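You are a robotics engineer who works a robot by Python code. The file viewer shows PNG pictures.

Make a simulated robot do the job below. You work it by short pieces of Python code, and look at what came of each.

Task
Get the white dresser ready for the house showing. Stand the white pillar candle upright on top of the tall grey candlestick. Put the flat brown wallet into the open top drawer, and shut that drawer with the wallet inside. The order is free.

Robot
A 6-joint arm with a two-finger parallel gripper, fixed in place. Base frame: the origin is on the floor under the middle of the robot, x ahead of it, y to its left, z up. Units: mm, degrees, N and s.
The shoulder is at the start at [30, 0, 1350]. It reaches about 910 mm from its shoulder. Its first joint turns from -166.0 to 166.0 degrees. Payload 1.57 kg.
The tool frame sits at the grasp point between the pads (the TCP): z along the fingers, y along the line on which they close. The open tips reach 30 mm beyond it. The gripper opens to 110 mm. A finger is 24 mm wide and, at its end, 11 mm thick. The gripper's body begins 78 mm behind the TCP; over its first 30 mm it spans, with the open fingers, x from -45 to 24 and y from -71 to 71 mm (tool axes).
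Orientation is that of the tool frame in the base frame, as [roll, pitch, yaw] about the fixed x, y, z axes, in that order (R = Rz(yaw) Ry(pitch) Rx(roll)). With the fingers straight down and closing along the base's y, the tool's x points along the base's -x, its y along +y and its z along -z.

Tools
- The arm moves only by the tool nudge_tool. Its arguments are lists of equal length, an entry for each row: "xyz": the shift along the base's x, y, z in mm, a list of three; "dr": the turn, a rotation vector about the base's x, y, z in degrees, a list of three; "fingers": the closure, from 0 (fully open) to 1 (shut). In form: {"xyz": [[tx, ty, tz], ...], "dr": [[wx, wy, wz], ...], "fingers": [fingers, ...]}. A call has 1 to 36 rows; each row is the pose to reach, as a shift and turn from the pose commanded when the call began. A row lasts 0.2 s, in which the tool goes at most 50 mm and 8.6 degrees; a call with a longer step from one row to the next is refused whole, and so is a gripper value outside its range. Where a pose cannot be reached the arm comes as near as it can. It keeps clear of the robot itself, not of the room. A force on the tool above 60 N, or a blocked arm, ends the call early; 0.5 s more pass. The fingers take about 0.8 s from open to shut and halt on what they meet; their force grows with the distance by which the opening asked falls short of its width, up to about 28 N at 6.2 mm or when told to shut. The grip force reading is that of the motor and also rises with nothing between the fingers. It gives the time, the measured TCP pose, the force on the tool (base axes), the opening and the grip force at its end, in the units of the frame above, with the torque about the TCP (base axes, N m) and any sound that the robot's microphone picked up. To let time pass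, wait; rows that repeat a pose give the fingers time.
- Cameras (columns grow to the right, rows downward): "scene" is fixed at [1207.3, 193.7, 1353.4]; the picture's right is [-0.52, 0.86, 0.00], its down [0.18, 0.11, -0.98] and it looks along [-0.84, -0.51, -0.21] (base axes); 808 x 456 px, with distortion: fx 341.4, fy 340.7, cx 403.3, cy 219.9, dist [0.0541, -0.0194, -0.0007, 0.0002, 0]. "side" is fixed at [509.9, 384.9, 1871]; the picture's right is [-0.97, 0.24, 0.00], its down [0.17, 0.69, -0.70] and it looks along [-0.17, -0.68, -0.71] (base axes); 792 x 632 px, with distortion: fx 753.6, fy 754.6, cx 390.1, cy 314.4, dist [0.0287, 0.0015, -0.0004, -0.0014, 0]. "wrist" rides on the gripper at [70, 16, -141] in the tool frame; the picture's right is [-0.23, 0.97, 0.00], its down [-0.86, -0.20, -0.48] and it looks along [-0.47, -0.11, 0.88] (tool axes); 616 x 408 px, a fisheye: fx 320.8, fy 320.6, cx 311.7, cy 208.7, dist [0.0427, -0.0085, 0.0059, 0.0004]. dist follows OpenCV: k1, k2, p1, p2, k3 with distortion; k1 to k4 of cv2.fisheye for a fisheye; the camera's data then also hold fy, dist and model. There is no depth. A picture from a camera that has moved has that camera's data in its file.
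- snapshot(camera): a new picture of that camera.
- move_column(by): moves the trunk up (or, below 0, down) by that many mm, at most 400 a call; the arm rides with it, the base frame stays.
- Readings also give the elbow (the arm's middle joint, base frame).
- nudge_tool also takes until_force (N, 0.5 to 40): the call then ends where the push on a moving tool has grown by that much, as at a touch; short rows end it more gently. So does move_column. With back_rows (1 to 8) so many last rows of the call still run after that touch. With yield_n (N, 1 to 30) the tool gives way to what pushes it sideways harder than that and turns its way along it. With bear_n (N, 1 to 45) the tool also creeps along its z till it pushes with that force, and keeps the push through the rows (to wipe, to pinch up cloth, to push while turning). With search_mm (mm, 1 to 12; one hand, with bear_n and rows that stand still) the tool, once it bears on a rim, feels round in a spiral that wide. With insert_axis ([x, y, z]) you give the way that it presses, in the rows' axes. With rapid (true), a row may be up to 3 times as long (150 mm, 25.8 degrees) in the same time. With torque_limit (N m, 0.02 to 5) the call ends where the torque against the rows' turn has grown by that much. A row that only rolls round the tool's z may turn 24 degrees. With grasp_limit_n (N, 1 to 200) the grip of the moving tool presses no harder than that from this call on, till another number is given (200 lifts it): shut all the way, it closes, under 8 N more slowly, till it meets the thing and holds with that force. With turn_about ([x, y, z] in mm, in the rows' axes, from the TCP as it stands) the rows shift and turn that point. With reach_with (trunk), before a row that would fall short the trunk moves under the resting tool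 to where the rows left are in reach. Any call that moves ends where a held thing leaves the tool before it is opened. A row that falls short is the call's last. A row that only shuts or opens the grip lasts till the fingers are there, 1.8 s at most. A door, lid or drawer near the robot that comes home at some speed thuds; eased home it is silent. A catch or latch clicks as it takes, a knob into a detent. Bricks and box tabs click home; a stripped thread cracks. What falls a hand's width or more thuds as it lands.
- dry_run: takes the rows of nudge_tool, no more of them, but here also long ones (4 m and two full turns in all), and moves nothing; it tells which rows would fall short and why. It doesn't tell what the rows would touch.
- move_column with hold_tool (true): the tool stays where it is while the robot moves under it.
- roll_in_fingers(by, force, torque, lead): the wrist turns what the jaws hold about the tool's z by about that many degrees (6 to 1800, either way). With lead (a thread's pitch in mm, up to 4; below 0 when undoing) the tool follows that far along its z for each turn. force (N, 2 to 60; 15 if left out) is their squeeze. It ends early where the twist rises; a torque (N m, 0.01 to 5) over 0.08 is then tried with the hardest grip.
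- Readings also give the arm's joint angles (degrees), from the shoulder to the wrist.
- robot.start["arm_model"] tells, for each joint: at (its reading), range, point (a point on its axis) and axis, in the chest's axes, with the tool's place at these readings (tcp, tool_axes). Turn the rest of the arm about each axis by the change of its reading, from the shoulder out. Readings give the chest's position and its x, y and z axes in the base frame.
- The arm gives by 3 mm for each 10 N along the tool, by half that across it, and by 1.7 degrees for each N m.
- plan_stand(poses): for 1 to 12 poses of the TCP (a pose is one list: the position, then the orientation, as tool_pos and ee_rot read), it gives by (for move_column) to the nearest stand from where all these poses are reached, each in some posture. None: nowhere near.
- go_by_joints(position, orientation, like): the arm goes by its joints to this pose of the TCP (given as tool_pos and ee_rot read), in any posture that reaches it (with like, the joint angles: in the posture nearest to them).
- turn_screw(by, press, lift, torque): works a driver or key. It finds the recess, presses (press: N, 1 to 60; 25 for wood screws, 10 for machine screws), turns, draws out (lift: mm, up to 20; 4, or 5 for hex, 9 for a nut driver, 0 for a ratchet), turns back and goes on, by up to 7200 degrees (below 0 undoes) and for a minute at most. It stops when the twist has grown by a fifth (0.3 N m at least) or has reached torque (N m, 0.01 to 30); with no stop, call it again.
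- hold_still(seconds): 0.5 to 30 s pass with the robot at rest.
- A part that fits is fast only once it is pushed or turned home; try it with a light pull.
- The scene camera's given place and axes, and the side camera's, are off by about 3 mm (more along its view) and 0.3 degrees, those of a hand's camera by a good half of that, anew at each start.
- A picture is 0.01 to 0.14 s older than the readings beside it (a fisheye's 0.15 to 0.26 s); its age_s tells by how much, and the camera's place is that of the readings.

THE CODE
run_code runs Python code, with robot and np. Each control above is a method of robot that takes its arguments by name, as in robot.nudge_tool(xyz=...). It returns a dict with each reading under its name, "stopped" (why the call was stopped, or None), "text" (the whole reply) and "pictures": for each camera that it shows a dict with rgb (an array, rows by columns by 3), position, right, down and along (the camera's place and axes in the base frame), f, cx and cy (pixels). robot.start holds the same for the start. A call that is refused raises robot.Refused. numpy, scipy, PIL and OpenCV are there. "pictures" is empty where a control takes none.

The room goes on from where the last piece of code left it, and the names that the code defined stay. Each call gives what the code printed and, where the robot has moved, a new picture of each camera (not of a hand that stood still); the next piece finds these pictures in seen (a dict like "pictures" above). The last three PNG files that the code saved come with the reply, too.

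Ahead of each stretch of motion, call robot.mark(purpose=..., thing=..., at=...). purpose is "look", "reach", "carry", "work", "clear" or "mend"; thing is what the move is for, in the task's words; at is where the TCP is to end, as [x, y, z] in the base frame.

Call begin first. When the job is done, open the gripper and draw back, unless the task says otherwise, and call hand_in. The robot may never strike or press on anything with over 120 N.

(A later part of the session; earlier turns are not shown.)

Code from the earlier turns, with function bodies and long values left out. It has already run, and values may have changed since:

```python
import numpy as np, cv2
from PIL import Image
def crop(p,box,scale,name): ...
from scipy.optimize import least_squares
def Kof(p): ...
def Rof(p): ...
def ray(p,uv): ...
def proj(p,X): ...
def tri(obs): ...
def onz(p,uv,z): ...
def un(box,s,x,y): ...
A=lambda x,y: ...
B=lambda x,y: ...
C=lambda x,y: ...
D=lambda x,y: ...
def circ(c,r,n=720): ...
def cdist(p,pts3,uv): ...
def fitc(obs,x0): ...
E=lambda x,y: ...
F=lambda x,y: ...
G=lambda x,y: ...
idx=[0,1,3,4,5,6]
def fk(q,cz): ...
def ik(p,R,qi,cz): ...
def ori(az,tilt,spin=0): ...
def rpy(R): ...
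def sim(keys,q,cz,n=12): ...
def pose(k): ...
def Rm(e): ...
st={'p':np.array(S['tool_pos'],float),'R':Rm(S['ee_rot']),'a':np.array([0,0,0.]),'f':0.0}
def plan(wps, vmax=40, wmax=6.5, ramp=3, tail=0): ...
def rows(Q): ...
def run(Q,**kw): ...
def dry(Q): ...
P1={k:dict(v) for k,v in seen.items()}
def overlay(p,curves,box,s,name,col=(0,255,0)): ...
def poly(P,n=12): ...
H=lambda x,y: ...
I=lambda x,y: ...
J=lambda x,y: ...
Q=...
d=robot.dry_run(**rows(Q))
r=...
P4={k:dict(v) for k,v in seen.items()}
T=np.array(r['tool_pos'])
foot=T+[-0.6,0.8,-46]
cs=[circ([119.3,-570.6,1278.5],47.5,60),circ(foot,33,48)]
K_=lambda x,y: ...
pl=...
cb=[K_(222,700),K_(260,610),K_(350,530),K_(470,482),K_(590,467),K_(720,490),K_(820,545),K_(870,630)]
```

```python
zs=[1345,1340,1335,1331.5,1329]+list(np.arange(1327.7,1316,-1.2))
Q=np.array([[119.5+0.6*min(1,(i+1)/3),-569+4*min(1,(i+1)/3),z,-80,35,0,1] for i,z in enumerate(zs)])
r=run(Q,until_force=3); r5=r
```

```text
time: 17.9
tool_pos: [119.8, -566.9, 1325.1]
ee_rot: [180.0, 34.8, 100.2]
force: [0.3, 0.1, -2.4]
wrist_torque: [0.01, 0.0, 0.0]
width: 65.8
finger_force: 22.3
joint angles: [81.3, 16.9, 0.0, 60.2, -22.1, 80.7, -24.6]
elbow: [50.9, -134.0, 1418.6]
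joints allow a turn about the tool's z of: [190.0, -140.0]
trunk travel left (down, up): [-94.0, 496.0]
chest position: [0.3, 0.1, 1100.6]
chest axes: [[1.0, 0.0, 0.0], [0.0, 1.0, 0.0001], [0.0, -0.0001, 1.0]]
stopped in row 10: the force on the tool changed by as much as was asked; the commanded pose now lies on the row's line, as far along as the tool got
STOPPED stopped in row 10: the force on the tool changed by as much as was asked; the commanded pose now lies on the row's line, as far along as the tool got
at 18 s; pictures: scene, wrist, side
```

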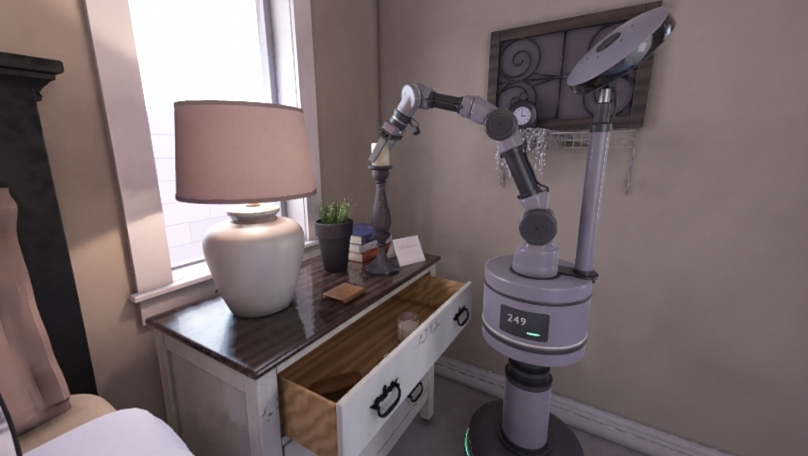

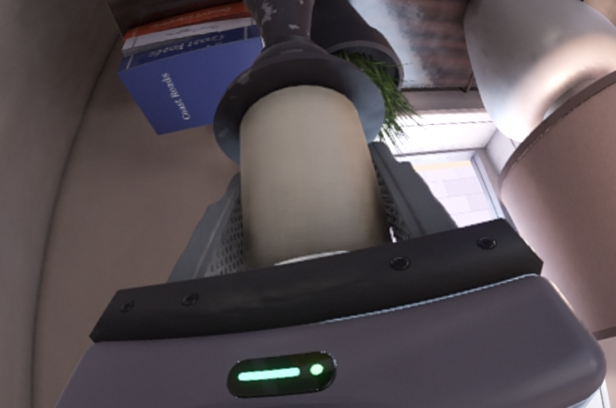

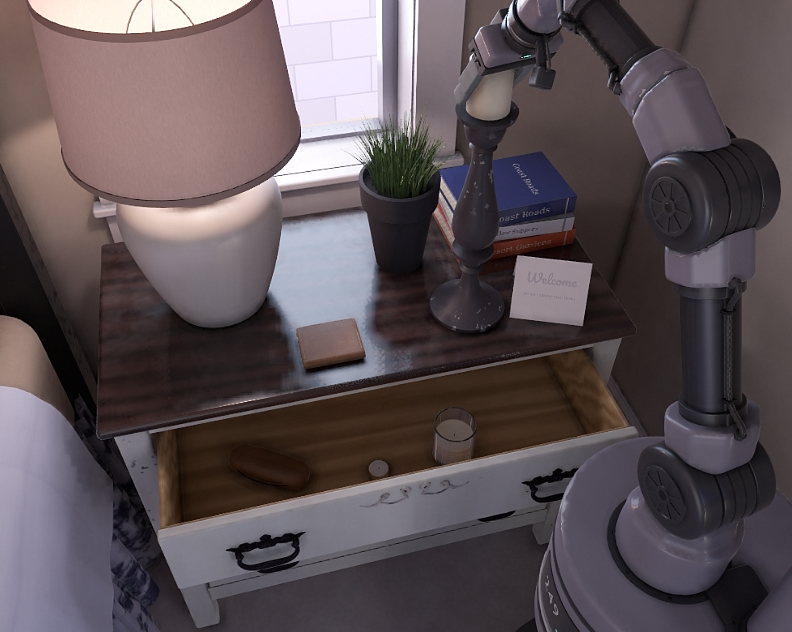

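```python
P5={k:dict(v) for k,v in seen.items()}
im=np.hstack([cv2.resize(P5['side']['rgb'][50:150,445:535],None,fx=7,fy=7,interpolation=cv2.INTER_CUBIC),cv2.resize(P5['scene']['rgb'][130:180,358:403],None,fx=14,fy=14,interpolation=cv2.INTER_CUBIC)])
Image.fromarray(im).save('a.png')
def handpts(p,R,w=110):
    L=[]
    for sx in(-12,12):
        for sy in(-1,1):
            for z in np.linspace(-78,30,7): L+=[[sx,sy*w/2,z],[sx,sy*(w/2+(11 if z>0 else 15)),z]]
    for x in(-24,24):
        for y in np.linspace(-62,62,5):
            for z in(-78,-125): L.append([x,y,z])
    for y in(-20,20):
        for z in(-80,-100,-125): L.append([-45,y,z])
    for t in np.linspace(0,6.28,13):
        for z in np.linspace(-125,-243,8): L.append([41*np.cos(t),41*np.sin(t),z])
    for x in(58,93):
        for y in(0,34):
            for z in(-131,-170): L.append([x,y,z])
    return p+np.array(L,float)@R.T
def cyl(X,c,r,z0,z1):
    dr=np.hypot(X[:,0]-c[0],X[:,1]-c[1])-r; dz=np.maximum(z0-X[:,2],X[:,2]-z1)
    return np.where((dr<0)&(dz<0),np.maximum(dr,dz),np.hypot(np.maximum(dr,0),np.maximum(dz,0)))
def box(X,lo,hi):
    d=np.maximum(np.array(lo)-X,X-np.array(hi));return np.linalg.norm(np.maximum(d,0),axis=1)+np.minimum(d.max(1),0)
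OB={'shade':lambda X:cyl(X,(571,-710),186,1212,1470),'lamp':lambda X:cyl(X,(571,-710),150,960,1212),'stick':lambda X:np.minimum(cyl(X,(121,-565),49,900,1280),cyl(X,(121,-565),71,860,900)),'candle':lambda X:cyl(X,(120,-566),33,1280,1372),
    'top':lambda X:box(X,[-170,-900,830],[795,-438,861]),'front':lambda X:box(X,[-95,-281,625],[717,-260,793]),'jar':lambda X:cyl(X,(185,-402),42,640,735),'body':lambda X:cyl(X,(0,0),178,660,940)}
def check(Q,r,w=110,extra=None):
    q=np.array(r['joint angles'])[idx];cz=r['chest position'][2]
    for k in Q:
        R=ori(*k[3:6]);q,e=ik(k[:3],R,q,cz);pts=fk(q,cz)[2];X=handpts(k[:3],R,w)
        if extra is not None: X=np.vstack([X,k[:3]+extra@R.T])
        arm=np.linspace(pts[2],pts[4],8)
        dd={n:round(min(f(X).min(),f(arm).min()-56)) for n,f in OB.items()}
        print(k[:6].round(0),q.round(0),round(e,1),{n:v for n,v in dd.items() if v<70})
Qw=plan([([108,-500,1340],[-80,35,0],0),([125,-445,1325],[-76,33,0],0),([270,-430,1150],[-45,22,0],0),([368,-505,985],[-10,6,0],0),([391,-531,935],[0,0,0],0)],vmax=38,ramp=4)
Qw[:,6]=0
check(Qw,r)
dry(np.vstack([Qw,[391,-531,915,0,0,0,0],[391,-531,893,0,0,0,0],[394,-536,893,0,0,0,0]]))
```

```text
[ 117. -561. 1328.  -80.   35.    0.] [ 82.  16.  62. -22.  80. -24.] 0.0 {'stick': 17, 'candle': 20}
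[ 113. -548. 1333.  -80.   35.    0.] [ 82.  13.  64. -22.  80. -25.] 0.0 {'stick': 21, 'candle': 19}
[ 109. -527. 1338.  -80.   35.    0.] [ 82.   9.  68. -21.  80. -25.] 0.0 {'stick': 28, 'candle': 20}
[ 108. -498. 1340.  -80.   35.    0.] [ 82.   4.  74. -21.  79. -24.] 0.0 {'stick': 43, 'candle': 36}
[ 115. -463. 1334.  -78.   34.    0.] [ 80.  -1.  81. -21.  78. -24.] 0.0 {'stick': 51, 'candle': 52}
[ 134. -442. 1316.  -74.   32.    0.] [ 78.  -4.  86. -19.  77. -26.] 0.0 {'stick': 43, 'candle': 56}
[ 159. -437. 1289.  -69.   30.    0.] [ 75.  -3.  90. -17.  74. -28.] 0.0 {'stick': 33, 'candle': 51}
[ 182. -434. 1262.  -64.   29.    0.] [ 73.  -2.  93. -15.  71. -29.] 0.0 {'stick': 32, 'candle': 60}
[ 205. -432. 1234.  -60.   27.    0.] [ 70.   0.  95. -13.  68. -31.] 0.0 {'stick': 39}
[ 228. -431. 1206.  -55.   26.    0.] [ 68.   3.  97. -11.  65. -34.] 0.0 {'stick': 53}
[ 250. -430. 1177.  -50.   24.    0.] [ 66.   6.  98.  -9.  63. -37.] 0.0 {'stick': 67}
[ 272. -430. 1148.  -45.   22.    0.] [ 64.  10.  98.  -7.  61. -40.] 0.0 {}
[ 291. -434. 1119.  -39.   19.    0.] [ 63.  15.  96.  -7.  61. -45.] 0.0 {}
[ 308. -445. 1092.  -33.   17.    0.] [ 62.  20.  92.  -7.  62. -50.] 0.0 {}
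[ 324. -458. 1066.  -27.   15.    0.] [ 61.  27.  86.  -8.  65. -56.] 0.0 {}
[ 339. -473. 1040.  -22.   12.    0.] [ 60.  33.  80. -10.  68. -61.] 0.0 {}
[ 353. -489. 1014.  -16.    9.    0.] [ 59.  40.  72. -13.  72. -66.] 0.0 {}
[ 366. -503.  988.  -11.    6.    0.] [ 58.  47.  63. -17.  77. -71.] 0.0 {}
[ 377. -514.  967.   -6.    4.    0.] [ 57.  53.  55. -20.  82. -75.] 0.0 {'shade': 47}
[ 384. -522.  951.   -3.    2.    0.] [ 56.  59.  48. -23.  86. -79.] 0.0 {'shade': 31, 'lamp': 60, 'top': 60}
[ 389. -528.  940.   -1.    1.    0.] [ 56.  62.  42. -26.  89. -81.] 0.0 {'shade': 23, 'lamp': 50, 'top': 49}
[ 391. -531.  935.    0.    0.    0.] [ 56.  64.  39. -27.  91. -83.] 0.0 {'shade': 20, 'lamp': 45, 'top': 44}
25 rows: every row is in reach
at 18 s; pictures: scene, wrist, side, a.png
```

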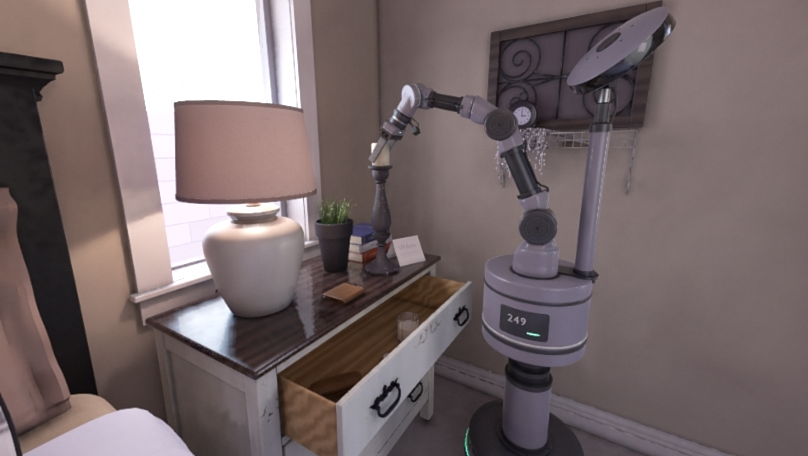

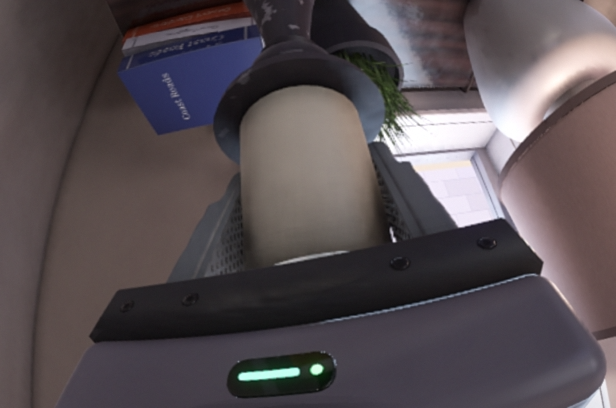

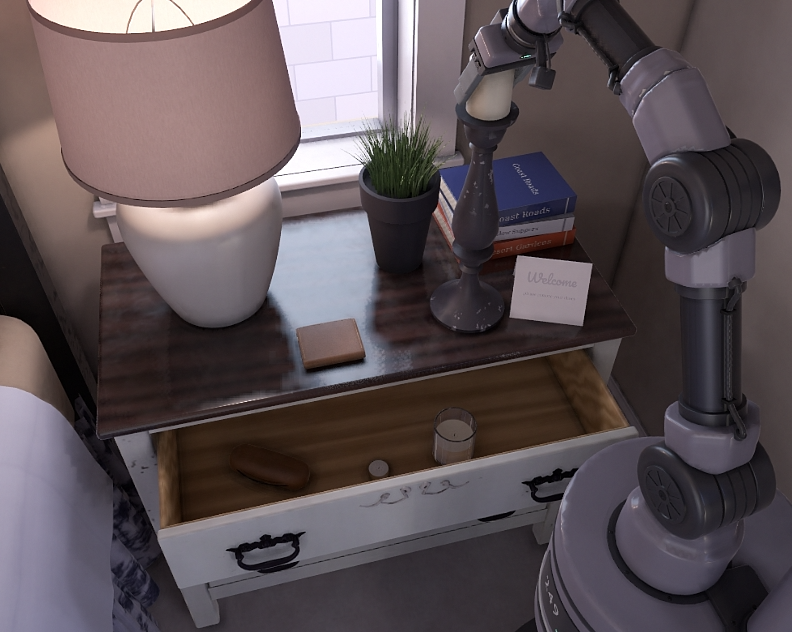

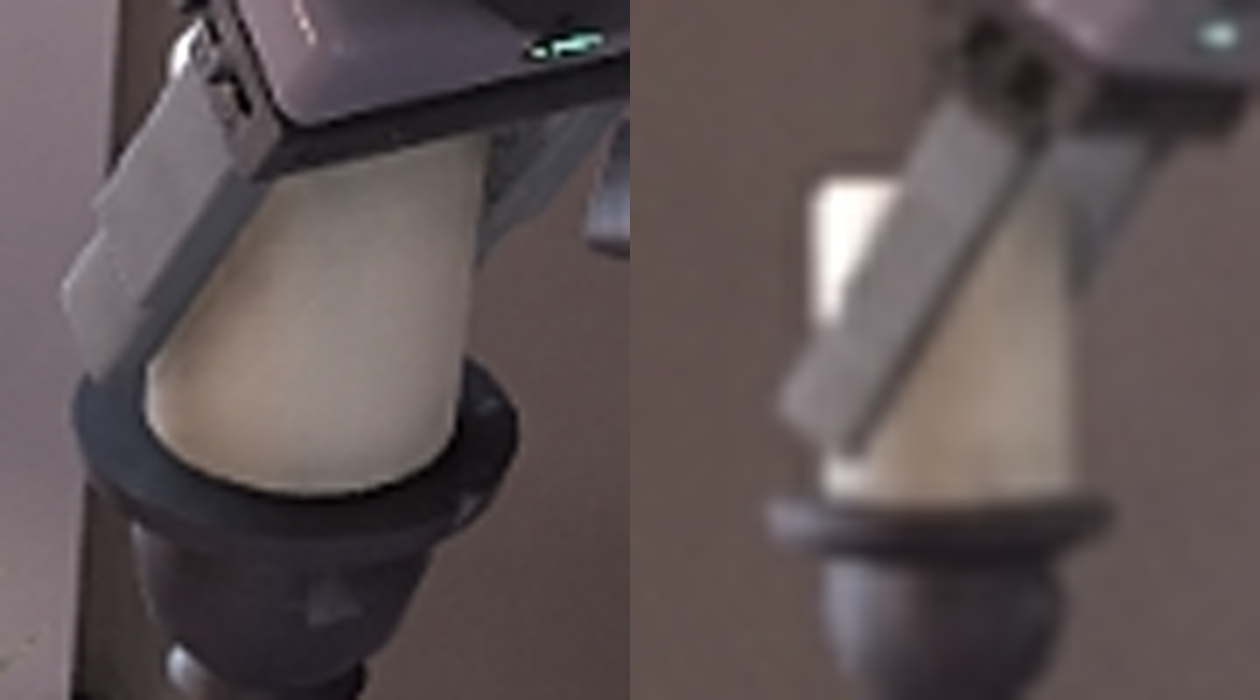

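```python
robot.mark(purpose='clear',thing='white pillar candle',at=[112,-440,1335])
st['f']=0.0
Q=plan([([108,-500,1338],[-80,35,0],0),([112,-440,1335],[-78,34,0],0)],vmax=30,ramp=2)
Q=np.vstack([np.r_[st['p'],st['a'],0],Q])
rw=rows(Q); rw['xyz'][0]=[0,0,0]; rw['dr'][0]=[0,0,0]
r=robot.nudge_tool(**rw); print(r['text']); k=Q[-1]; st.update(p=k[:3].copy(),a=k[3:6].copy(),R=ori(*k[3:6]),f=0.0)
```

```text
time: 20.6
tool_pos: [113.7, -439.5, 1335.8]
ee_rot: [-179.7, 34.3, 102.2]
force: [-1.2, -0.1, -0.7]
wrist_torque: [-0.02, 0.0, 0.01]
width: 110.4
finger_force: 0.1
joint angles: [79.7, -5.4, 0.0, 85.6, -21.0, 77.3, -23.7]
elbow: [29.4, -2.5, 1446.4]
joints allow a turn about the tool's z of: [190.0, -140.0]
trunk travel left (down, up): [-94.0, 496.0]
chest position: [0.3, 0.1, 1100.7]
chest axes: [[1.0, 0.0, 0.0], [0.0, 1.0, 0.0001], [0.0, -0.0001, 1.0]]
at 21 s; pictures: scene, wrist, side
```

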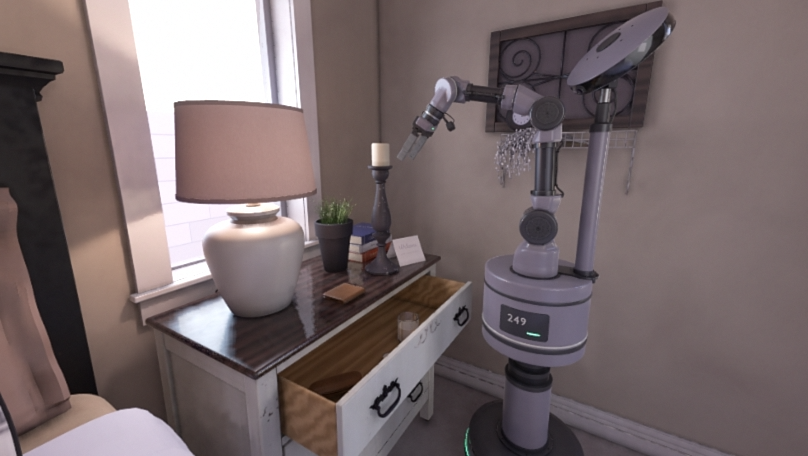

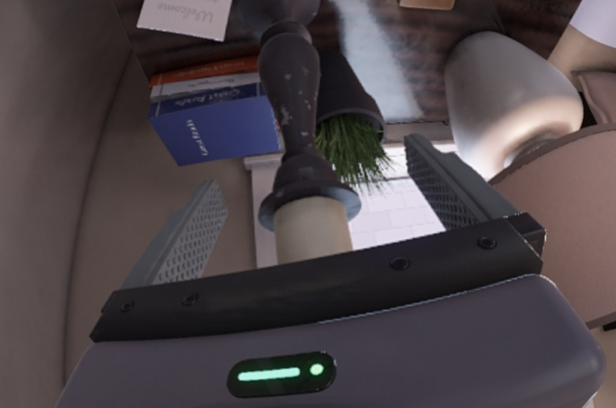

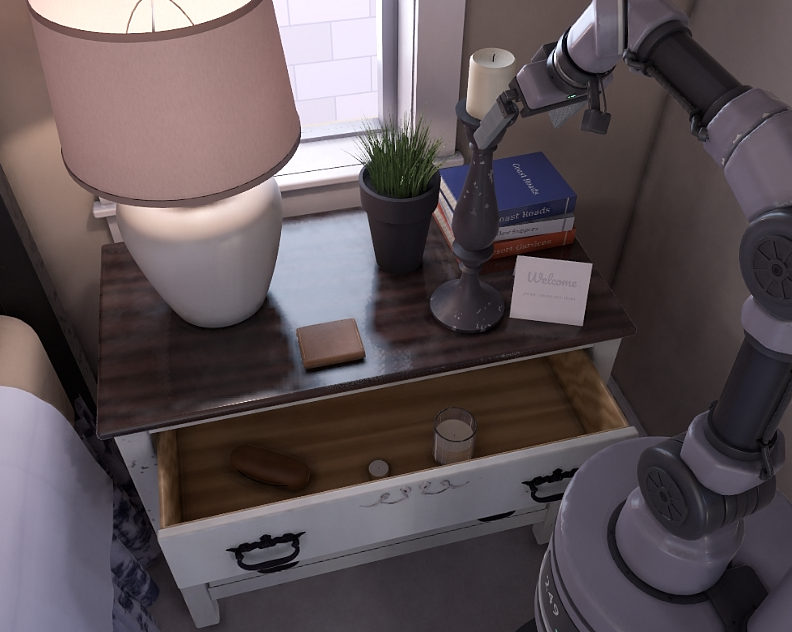

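```python
Q=plan([([200,-412,1245],[-62,28,0],0),([290,-425,1120],[-40,19,0],0),([366,-501,980],[-10,6,0],0),([389,-530,930],[0,0,0],0)],vmax=38,ramp=3,tail=1)
check(Q,r); d=robot.dry_run(**rows(Q)); print(d['text'])
if 'every row is in reach' in d['text']:
    robot.mark(purpose='reach',thing='flat brown wallet',at=[390,-531,894])
    r=run(Q); r6=r
```

```text
[ 118. -437. 1329.  -77.   34.    0.] [ 79.  -5.  86. -20.  77. -24.] 0.0 {'stick': 62}
[ 131. -431. 1318.  -75.   33.    0.] [ 78.  -6.  89. -20.  76. -24.] 0.0 {'stick': 55, 'candle': 68}
[ 150. -423. 1300.  -72.   32.    0.] [ 75.  -6.  92. -19.  74. -25.] 0.0 {'stick': 51, 'candle': 68}
[ 174. -415. 1274.  -67.   30.    0.] [ 72.  -6.  95. -17.  71. -26.] 0.0 {'stick': 52}
[ 198. -412. 1247.  -62.   28.    0.] [ 70.  -4.  98. -15.  69. -27.] 0.0 {'stick': 56}
[ 221. -413. 1219.  -57.   26.    0.] [ 68.  -1.  99. -13.  66. -30.] 0.0 {'stick': 63}
[ 243. -415. 1190.  -53.   24.    0.] [ 66.   2. 100. -11.  64. -33.] 0.0 {}
[ 264. -419. 1161.  -47.   22.    0.] [ 64.   7.  99.  -9.  62. -37.] 0.0 {}
[ 283. -423. 1130.  -42.   20.    0.] [ 62.  11.  98.  -8.  61. -41.] 0.0 {}
[ 301. -430. 1101.  -36.   17.    0.] [ 61.  17.  95.  -7.  61. -46.] 0.0 {}
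[ 317. -442. 1074.  -31.   15.    0.] [ 60.  23.  91.  -8.  62. -52.] 0.0 {}
[ 331. -457. 1048.  -25.   13.    0.] [ 60.  29.  85.  -9.  65. -57.] 0.0 {}
[ 345. -474. 1022.  -19.   10.    0.] [ 59.  36.  78. -11.  68. -63.] 0.0 {}
[ 358. -491.  996.  -13.    8.    0.] [ 59.  43.  70. -14.  73. -68.] 0.0 {}
[ 371. -507.  970.   -8.    5.    0.] [ 58.  51.  60. -18.  78. -73.] 0.0 {'shade': 60}
[ 380. -518.  950.   -4.    3.    0.] [ 57.  57.  52. -22.  83. -77.] 0.0 {'shade': 39, 'lamp': 67, 'top': 58}
[ 386. -526.  937.   -1.    1.    0.] [ 56.  61.  45. -25.  87. -81.] 0.0 {'shade': 28, 'lamp': 54, 'top': 45}
[ 389. -530.  930.    0.    0.    0.] [ 56.  64.  41. -26.  90. -82.] 0.0 {'shade': 24, 'lamp': 47, 'top': 39}
[ 389. -530.  930.    0.    0.    0.] [ 56.  64.  41. -26.  90. -82.] 0.0 {'shade': 24, 'lamp': 47, 'top': 39}
every row is in reach
time: 24.6
tool_pos: [388.9, -530.0, 930.7]
ee_rot: [-179.9, 0.0, -180.0]
force: [0.6, 0.3, 0.4]
wrist_torque: [0.01, 0.05, 0.0]
width: 110.4
finger_force: 0.1
joint angles: [55.9, 63.8, 0.0, 41.2, -26.2, 89.2, -82.2]
elbow: [213.7, -268.0, 1220.7]
joints allow a turn about the tool's z of: [250.0, -90.0]
trunk travel left (down, up): [-94.0, 496.0]
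chest position: [0.3, 0.1, 1100.7]
chest axes: [[1.0, 0.0, 0.0], [0.0, 1.0, 0.0001], [0.0, -0.0001, 1.0]]
at 25 s; pictures: scene, wrist, side
```

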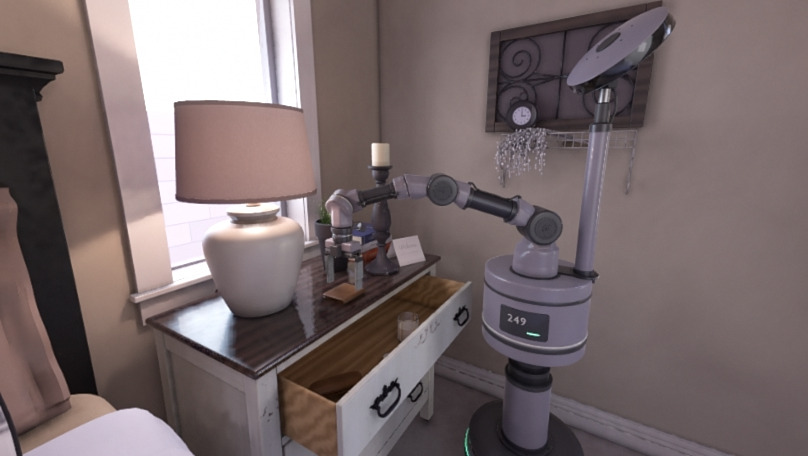

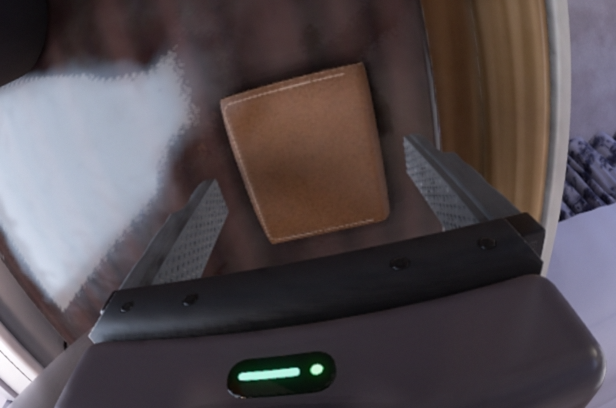

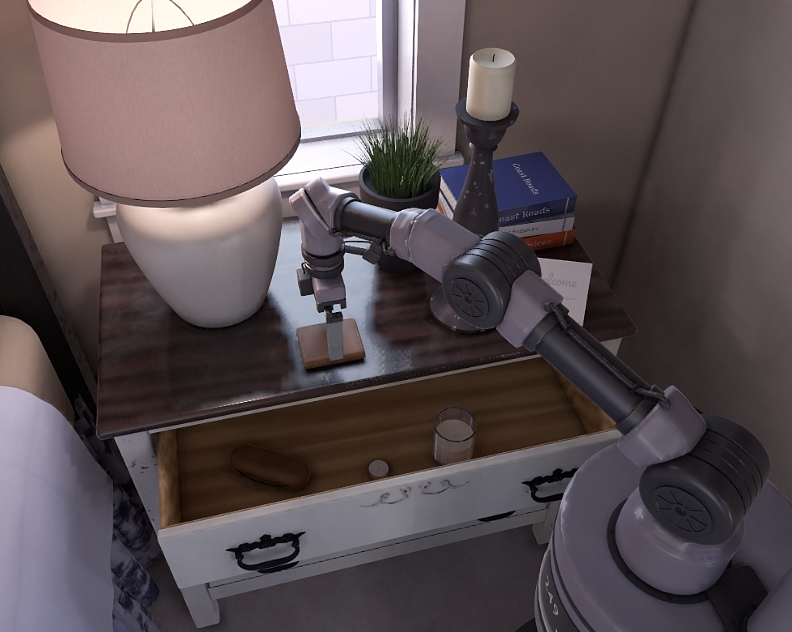

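```python
P6={k:dict(v) for k,v in seen.items()}
W=poly([[336.5,-575.5,878],[445.5,-576,878],[445.5,-487,878],[336.5,-487,878]])
overlay(P6['wrist'],[W],(190,40,450,260),4.5,'a.png')
crop(P6['wrist'],(400,0,616,260),4,'b.png')
```

```text
at 25 s; pictures: a.png, b.png
```

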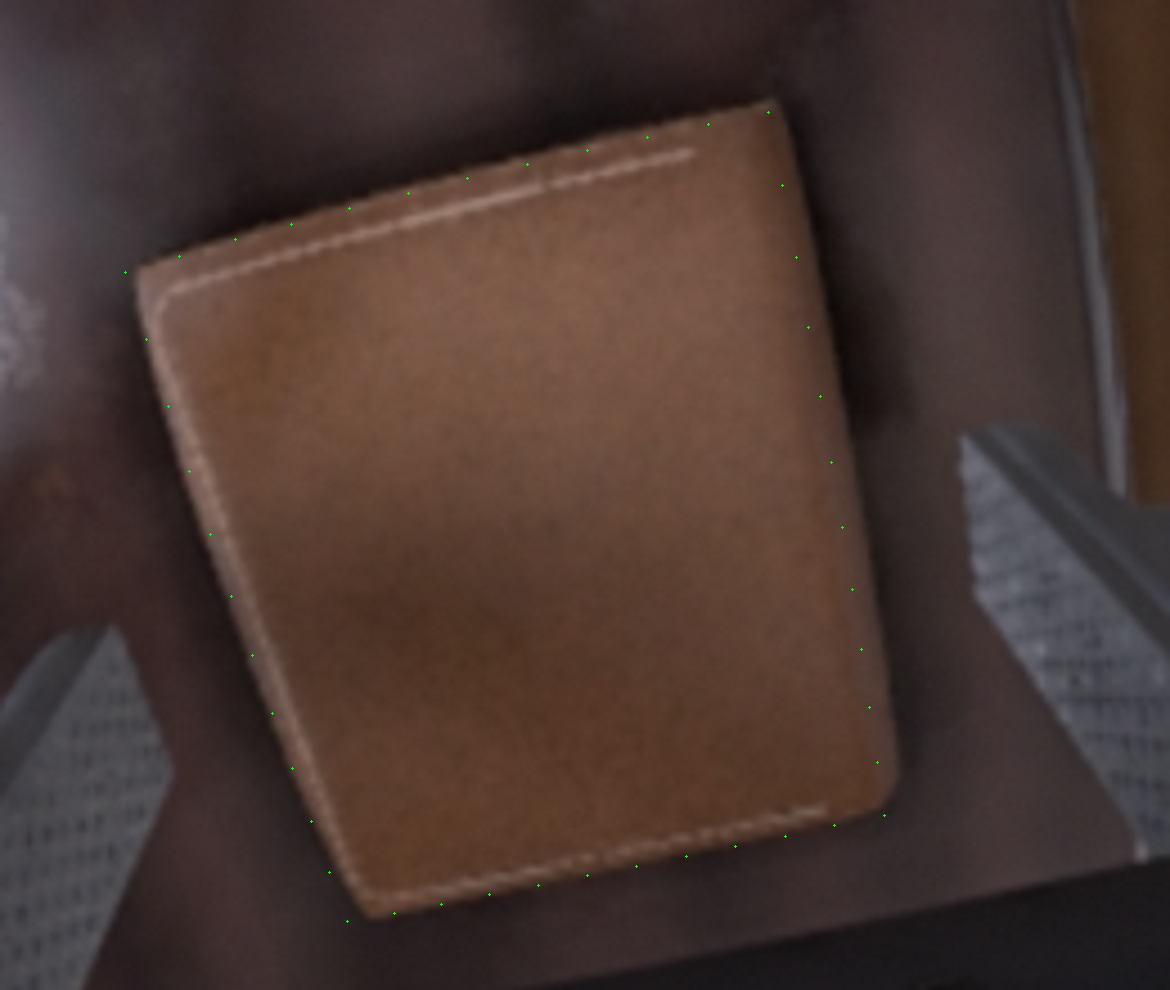

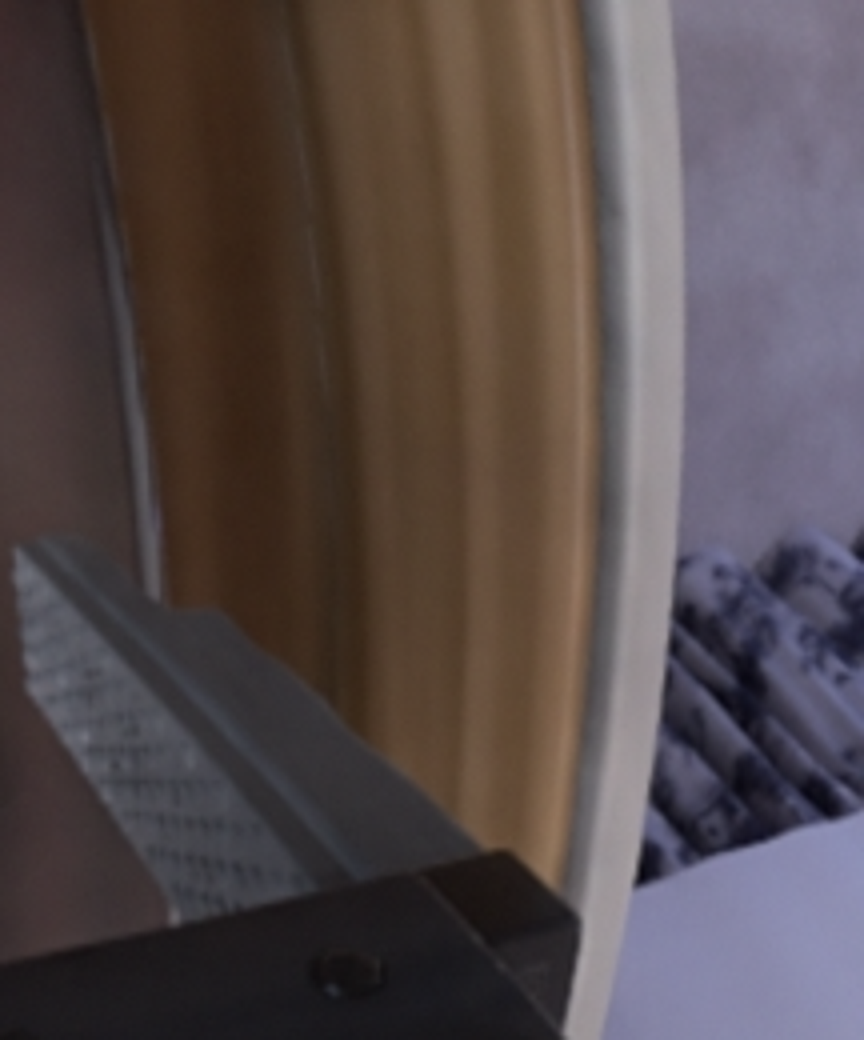

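```python
L_=lambda x,y:(P6['wrist'],un((190,40),4.5,x,y)); M=lambda x,y:(P6['wrist'],un((400,0),4,x,y))
print('back corners',tri([I(102,657),L_(135,270),J(378,392)]),tri([I(766,816),L_(368,919),J(451,581)]))
print('spine',[onz(*L_(*q),871) for q in[(780,105),(850,420),(898,770)]])
def yz(obs):
    A_=[];b=[]
    for p,uv in obs:
        o,d=ray(p,uv);n=np.array([d[2],-d[1]]);n/=np.linalg.norm(n);A_.append(n);b.append(n@o[1:])
    x=np.linalg.lstsq(np.array(A_),np.array(b),rcond=None)[0];return x.round(1),(np.array(A_)@x-b).round(1)
print('front outer top',yz([M(686,300),M(668,650),M(672,30),J(905,0),G(700,298)]))
print('front inner top',yz([M(630,300),M(615,650),J(878,0),G(700,281)]))
print('wood wall inner top',yz([M(580,300),M(568,650),J(862,0),G(700,276)]))
print('top edge',onz(*M(140,330),852),onz(*M(160,580),852),onz(*M(82,10),852))
print('floor/wall line',[ [onz(*M(*q),z) for q in[(330,300),(295,30)]] for z in(630,640)])
print('tealight',tri([B(715,752),C(906,222),J(808,236)]),'jar wick',tri([B(1018,622),C(829,48),J(700,12)]))
crop(P1['side'],(420,320,660,520),5,'a.png')
crop(P1['scene'],(380,260,490,370),9,'b.png')
```

```text
back corners (array([ 336.4, -573.3,  880.2]), array([ 0.2,  0. ,  0.1, -0.1, -0.4,  0. ])) (array([ 444.4, -571.9,  880.6]), array([-0.1, -0.2, -0.1,  0.4,  0.2, -0.6]))
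spine [array([ 336.4, -484.3,  871. ]), array([ 382.6, -482.4,  871. ]), array([ 442. , -482.8,  871. ])]
front outer top (array([-261.2,  799.3]), array([ 0.1,  0.7, -0.6, -0.8,  0.7]))
front inner top (array([-276. ,  794.1]), array([ 0. ,  0.1, -0.3,  0.2]))
wood wall inner top (array([-285.8,  784.9]), array([ 0.3, -0.1, -0.7,  0.6]))
top edge [ 359.4 -433.8  852. ] [ 406.3 -434.6  852. ] [ 303.4 -435.4  852. ]
floor/wall line [[array([ 398. , -278.5,  630. ]), array([ 300.3, -280.3,  630. ])], [array([ 396.2, -283.8,  640. ]), array([ 300.8, -285.5,  640. ])]]
tealight (array([ 335.4, -393.4,  656.3]), array([ 1. ,  0.1,  0.2,  0.8, -0.1,  0.7])) jar wick (array([ 184.3, -404.7,  694.5]), array([ 1.1, -0.3, -0. ,  0.6,  0.4,  1. ]))
at 25 s; pictures: a.png, b.png
```

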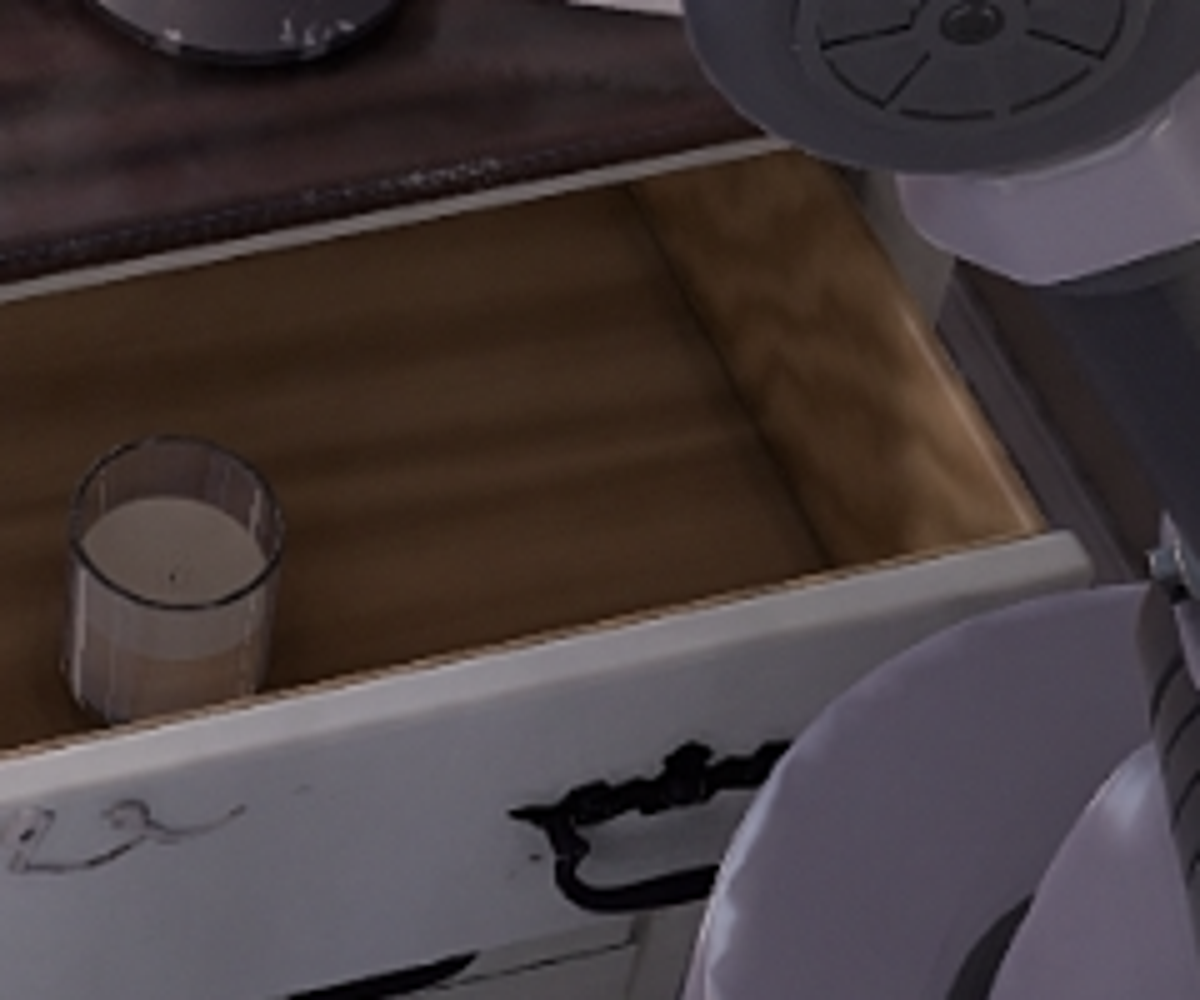

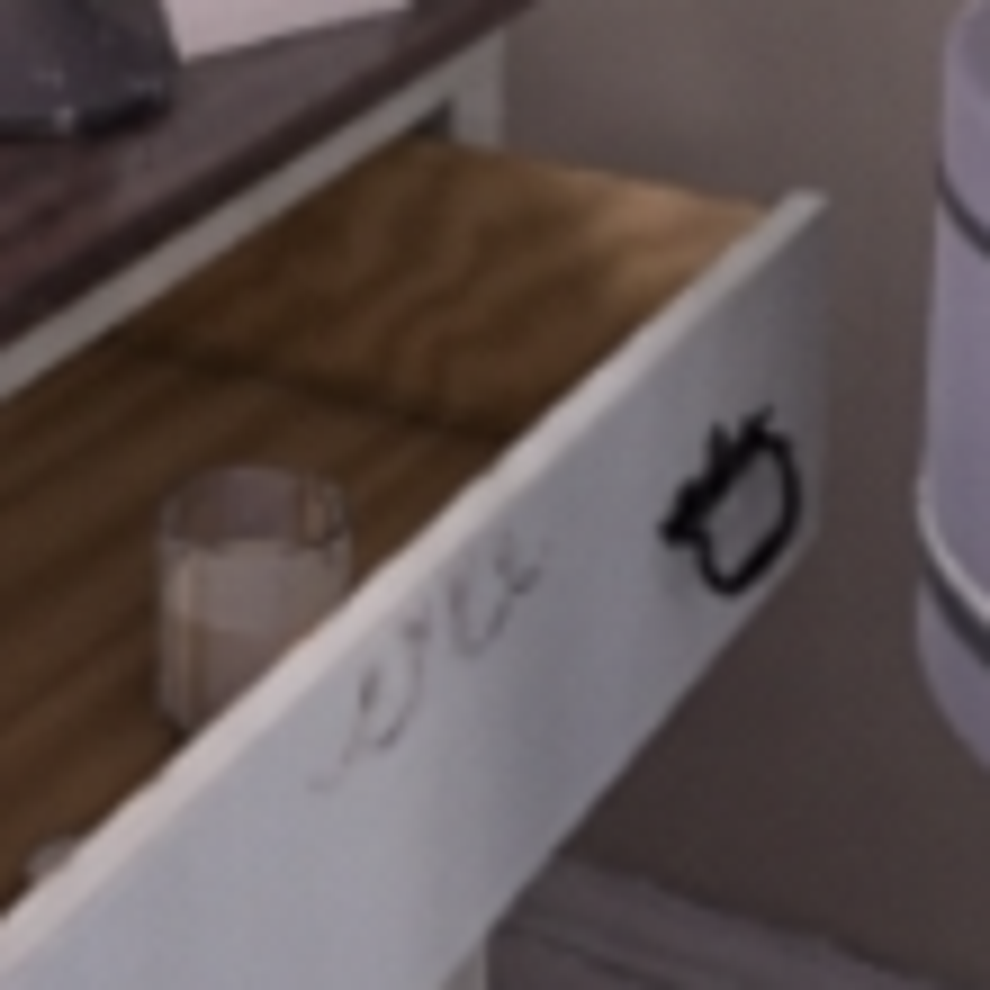

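```python
Q=plan([([390,-528,914],[0.5,0,0],0),([390,-528,894.5],[0.5,0,0],0)],vmax=12,ramp=1,tail=1)
Q=np.vstack([Q,np.r_[Q[-1,:6],1.0]])
r=run(Q,grasp_limit_n=18); r7=r
```

```text
time: 27.1
tool_pos: [389.7, -527.2, 894.8]
ee_rot: [-179.8, 0.1, -179.4]
force: [-0.1, -0.3, 0.3]
mean force: [0.02, 0.01, 0.06]
wrist_torque: [0.05, 0.03, 0.0]
width: 89.2
finger_force: 14.7
joint angles: [55.7, 65.3, 0.0, 44.5, -23.8, 82.9, -80.1]
elbow: [216.8, -270.7, 1211.9]
joints allow a turn about the tool's z of: [250.0, -90.0]
trunk travel left (down, up): [-94.0, 496.0]
chest position: [0.3, 0.2, 1100.7]
chest axes: [[1.0, 0.0, 0.0], [0.0, 1.0, 0.0], [0.0, 0.0, 1.0]]
at 27 s; pictures: scene, wrist, side
```

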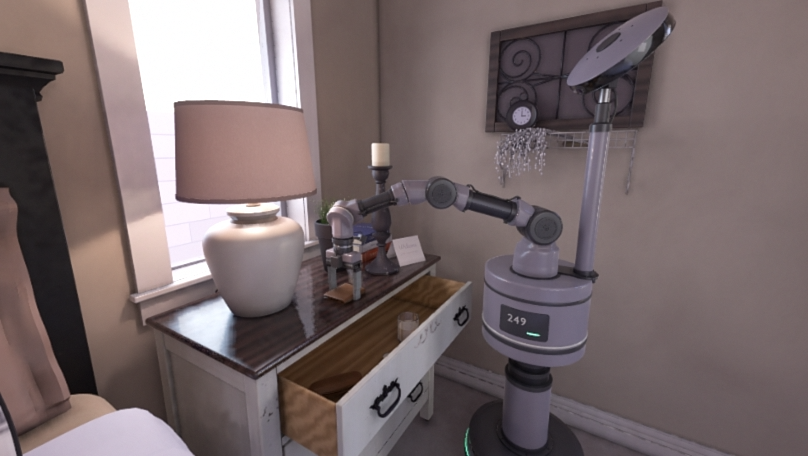

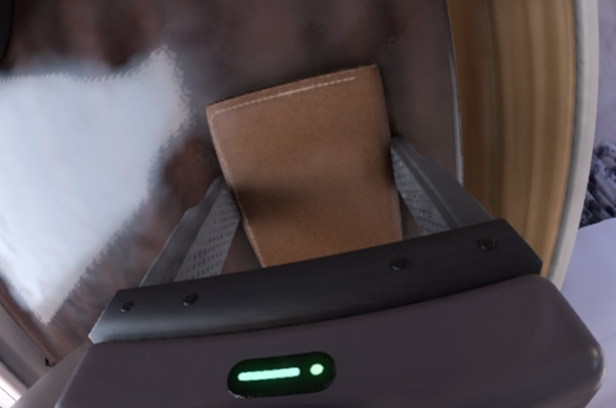

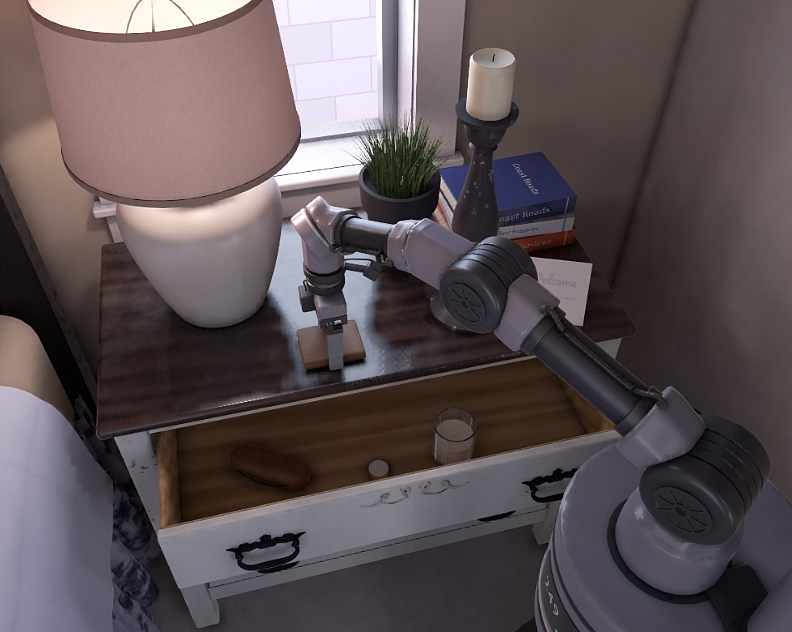

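```python
P7={k:dict(v) for k,v in seen.items()}
WP=np.array([[x,y,z] for x in(-55,0,55) for y in(-46,0,46) for z in(14,34)],float)
OB['top']=lambda X:box(X,[-170,-900,800],[795,-435,861])
OB['front']=lambda X:np.minimum(box(X,[-95,-277,625],[717,-258,797]),box(X,[-90,-288,625],[712,-277,786]))
Q=plan([([384,-521,925],[-1,0,0],1),([310,-440,942],[-28,0,0],1),([160,-368,932],[-70,0,0],1),([35,-360,900],[-90,0,0],1)],vmax=34,wmax=6,ramp=3,tail=1)
check(Q,r,w=90,extra=WP); d=robot.dry_run(**rows(Q)); print(d['text'])
if 'every row is in reach' in d['text']:
    robot.mark(purpose='carry',thing='flat brown wallet',at=[35,-376,674])
    r=run(Q); r8=r
```

```text
[ 389. -527.  903.    0.    0.    0.] [ 56.  65.  44. -24.  84. -80.] 0.0 {'shade': 42, 'lamp': 49, 'top': 8}
[ 386. -524.  918.   -0.    0.    0.] [ 56.  63.  46. -25.  85. -80.] 0.0 {'shade': 35, 'lamp': 53, 'top': 23}
[ 375. -510.  931.   -4.    0.    0.] [ 56.  57.  55. -23.  81. -75.] 0.0 {'shade': 45, 'top': 36}
[ 360. -491.  936.  -10.    0.    0.] [ 56.  51.  65. -21.  75. -68.] 0.0 {'shade': 67, 'top': 41}
[ 345. -473.  939.  -15.    0.    0.] [ 56.  47.  73. -20.  71. -60.] 0.0 {'top': 44}
[ 329. -457.  941.  -21.    0.    0.] [ 57.  43.  80. -18.  67. -54.] 0.0 {'top': 46}
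[ 313. -442.  942.  -27.    0.    0.] [ 57.  40.  86. -17.  63. -48.] 0.0 {'top': 47}
[ 296. -430.  942.  -33.    0.    0.] [ 58.  37.  92. -16.  60. -42.] 0.0 {'top': 47}
[ 278. -417.  941.  -38.    0.    0.] [ 59.  34.  97. -15.  57. -36.] 0.0 {'top': 46}
[ 259. -405.  940.  -44.    0.    0.] [ 61.  31. 102. -14.  54. -31.] 0.0 {'top': 45}
[ 240. -394.  939.  -50.    0.    0.] [ 62.  29. 107. -14.  52. -26.] 0.0 {'top': 44}
[ 219. -384.  938.  -56.    0.    0.] [ 64.  27. 111. -13.  49. -21.] 0.0 {'top': 43}
[ 197. -376.  936.  -62.    0.    0.] [ 66.  25. 115. -12.  47. -17.] 0.0 {'stick': 63, 'top': 41}
[ 173. -370.  933.  -67.    0.    0.] [ 69.  23. 118. -12.  45. -13.] 0.0 {'stick': 59, 'top': 38}
[ 145. -366.  930.  -73.    0.    0.] [ 73.  22. 121. -11.  43. -11.] 0.0 {'stick': 62, 'top': 35}
[ 113. -363.  923.  -79.    0.    0.] [ 77.  22. 123. -10.  40.  -9.] 0.0 {'top': 29}
[  82. -361.  914.  -83.    0.    0.] [ 82.  22. 125. -10.  38.  -8.] 0.0 {'top': 24}
[  58. -360.  907.  -87.    0.    0.] [ 85.  23. 126.  -9.  36.  -8.] 0.0 {'top': 21}
[  43. -360.  902.  -89.    0.    0.] [ 88.  23. 127.  -9.  35.  -8.] 0.0 {'top': 20}
[  35. -360.  900.  -90.    0.    0.] [ 89.  24. 127.  -9.  34.  -8.] 0.0 {'top': 21}
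[  35. -360.  900.  -90.    0.    0.] [ 89.  24. 127.  -9.  34.  -8.] 0.0 {'top': 21}
every row is in reach
time: 31.5
tool_pos: [35.5, -360.8, 900.0]
ee_rot: [-179.9, -0.2, 89.9]
force: [-0.2, -0.2, -0.4]
wrist_torque: [-0.01, 0.0, -0.03]
width: 88.7
finger_force: 16.1
joint angles: [89.1, 23.9, 0.0, 126.4, -9.0, 34.7, -7.7]
elbow: [32.1, -175.2, 1399.3]
joints allow a turn about the tool's z of: [180.0, -160.0]
trunk travel left (down, up): [-94.0, 496.0]
chest position: [0.3, -0.0, 1100.7]
chest axes: [[1.0, 0.0, 0.0], [0.0, 1.0, 0.0002], [0.0, -0.0002, 1.0]]
at 32 s; pictures: scene, wrist, side
```

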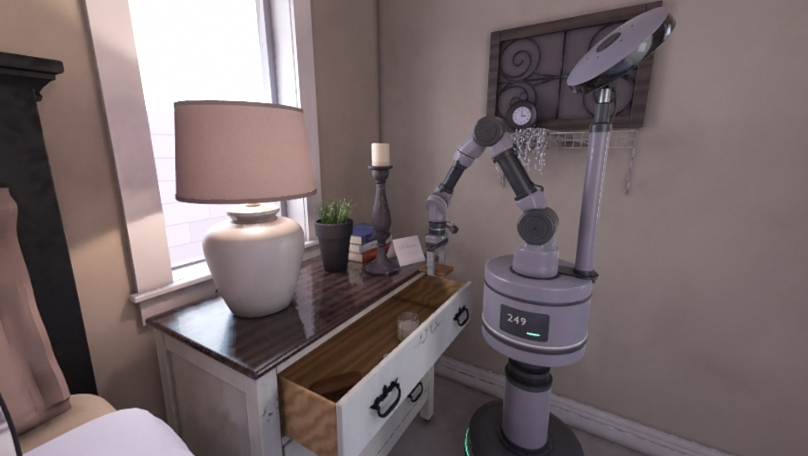

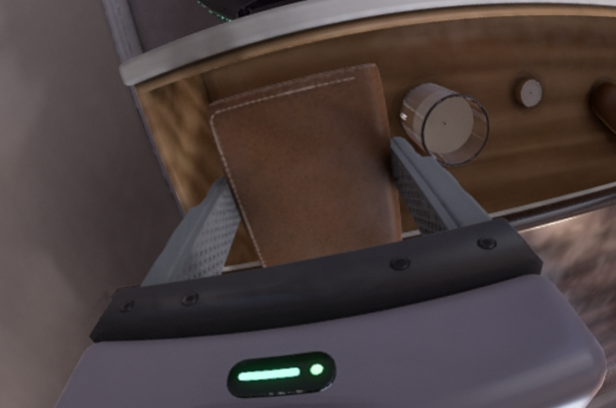

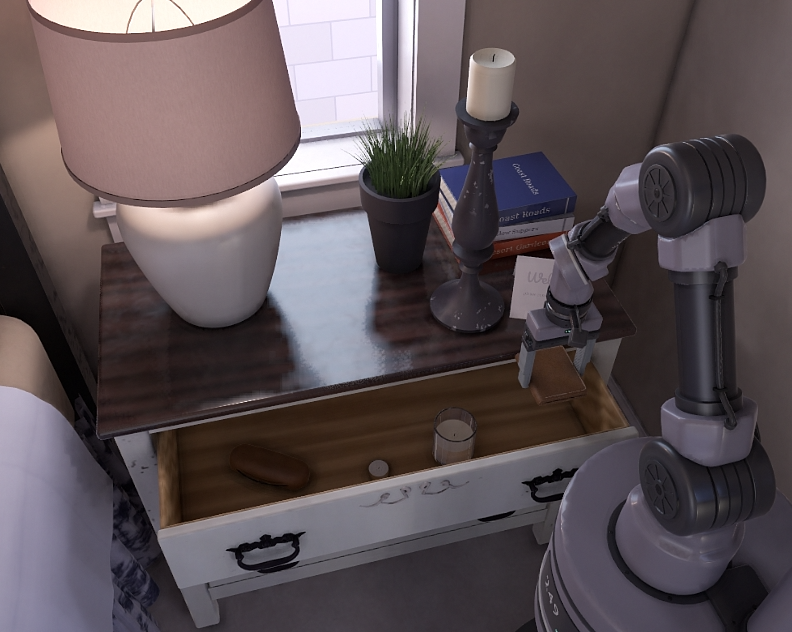

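```python
P8={k:dict(v) for k,v in seen.items()}
ln=lambda a,b,n=40:np.linspace(a,b,n)
cs=[ln([-95,-258,797],[400,-258,797]),ln([-95,-277,797],[400,-277,797]),ln([-75,-287,785],[400,-287,785]),ln([-75,-287,640],[400,-287,640]),ln([-95,-435,852],[400,-435,852]),ln([-75,-287,785],[-75,-460,785],20),ln([-75,-287,640],[-75,-500,640],20),circ([184,-404,725],38,30),circ([184,-404,640],38,30)]
overlay(P8['wrist'],cs,(100,0,616,290),2.6,'a.png')
overlay(P8['side'],cs,(420,280,660,480),5,'b.png')
N_=lambda x,y:(P8['wrist'],np.array([x,y],float))
print('tealight',tri([B(715,752),C(906,222),J(808,236),N_(531,92)]))
Qd=plan([([35,-361,810],[-90,0,0],1),([35,-367,740],[-90,0,0],1),([35,-376,690],[-90,0,0],1)],vmax=25,ramp=2)
check(np.vstack([Qd,[35,-376,674,-90,0,0,1]]),r,w=90,extra=WP); dry(np.vstack([Qd,[35,-376,668,-90,0,0,1]]))
```

```text
tealight (array([ 334.7, -390.2,  655.2]), array([1.8, 1.7, 1.1, 0.3, 1.1, 0. , 1. , 2.3]))
[  35. -360.  892.  -90.    0.    0.] [ 89.  25. 127.  -8.  33.  -8.] 0.0 {'top': 20, 'front': 67}
[  35. -360.  877.  -90.    0.    0.] [ 89.  27. 127.  -8.  30.  -7.] 0.0 {'top': 20, 'front': 54}
[  35. -360.  853.  -90.    0.    0.] [ 89.  31. 127.  -6.  25.  -6.] 0.0 {'top': 20, 'front': 36}
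[  35. -361.  830.  -90.    0.    0.] [ 89.  35. 127.  -5.  21.  -5.] 0.0 {'top': 19, 'front': 20}
[  35. -361.  806.  -90.    0.    0.] [ 89.  39. 126.  -4.  17.  -4.] 0.0 {'top': 20, 'front': 18}
[  35. -362.  783.  -90.    0.    0.] [ 89.  43. 125.  -4.  14.  -3.] 0.0 {'top': 28, 'front': 19, 'jar': 59}
[  35. -365.  759.  -90.    0.    0.] [ 89.  47. 123.  -3.  11.  -2.] 0.0 {'top': 25, 'front': 22, 'jar': 55}
[  35. -367.  736.  -90.    0.    0.] [ 89.  51. 121.  -2.   9.  -1.] 0.0 {'top': 23, 'front': 24, 'jar': 51}
[  35. -371.  713.  -90.    0.    0.] [ 89.  55. 119.  -2.   7.  -1.] 0.0 {'top': 19, 'front': 28, 'jar': 50}
[  35. -374.  698.  -90.    0.    0.] [ 89.  58. 117.  -1.   6.  -1.] 0.0 {'top': 16, 'front': 31, 'jar': 49}
[  35. -376.  690.  -90.    0.    0.] [ 89.  59. 116.  -1.   5.  -1.] 0.0 {'top': 14, 'front': 25, 'jar': 49}
[  35. -376.  674.  -90.    0.    0.] [ 89.  62. 115.  -1.   4.  -0.] 0.0 {'top': 14, 'front': 10, 'jar': 49}
12 rows: every row is in reach
at 32 s; pictures: scene, wrist, side, a.png, b.png
```

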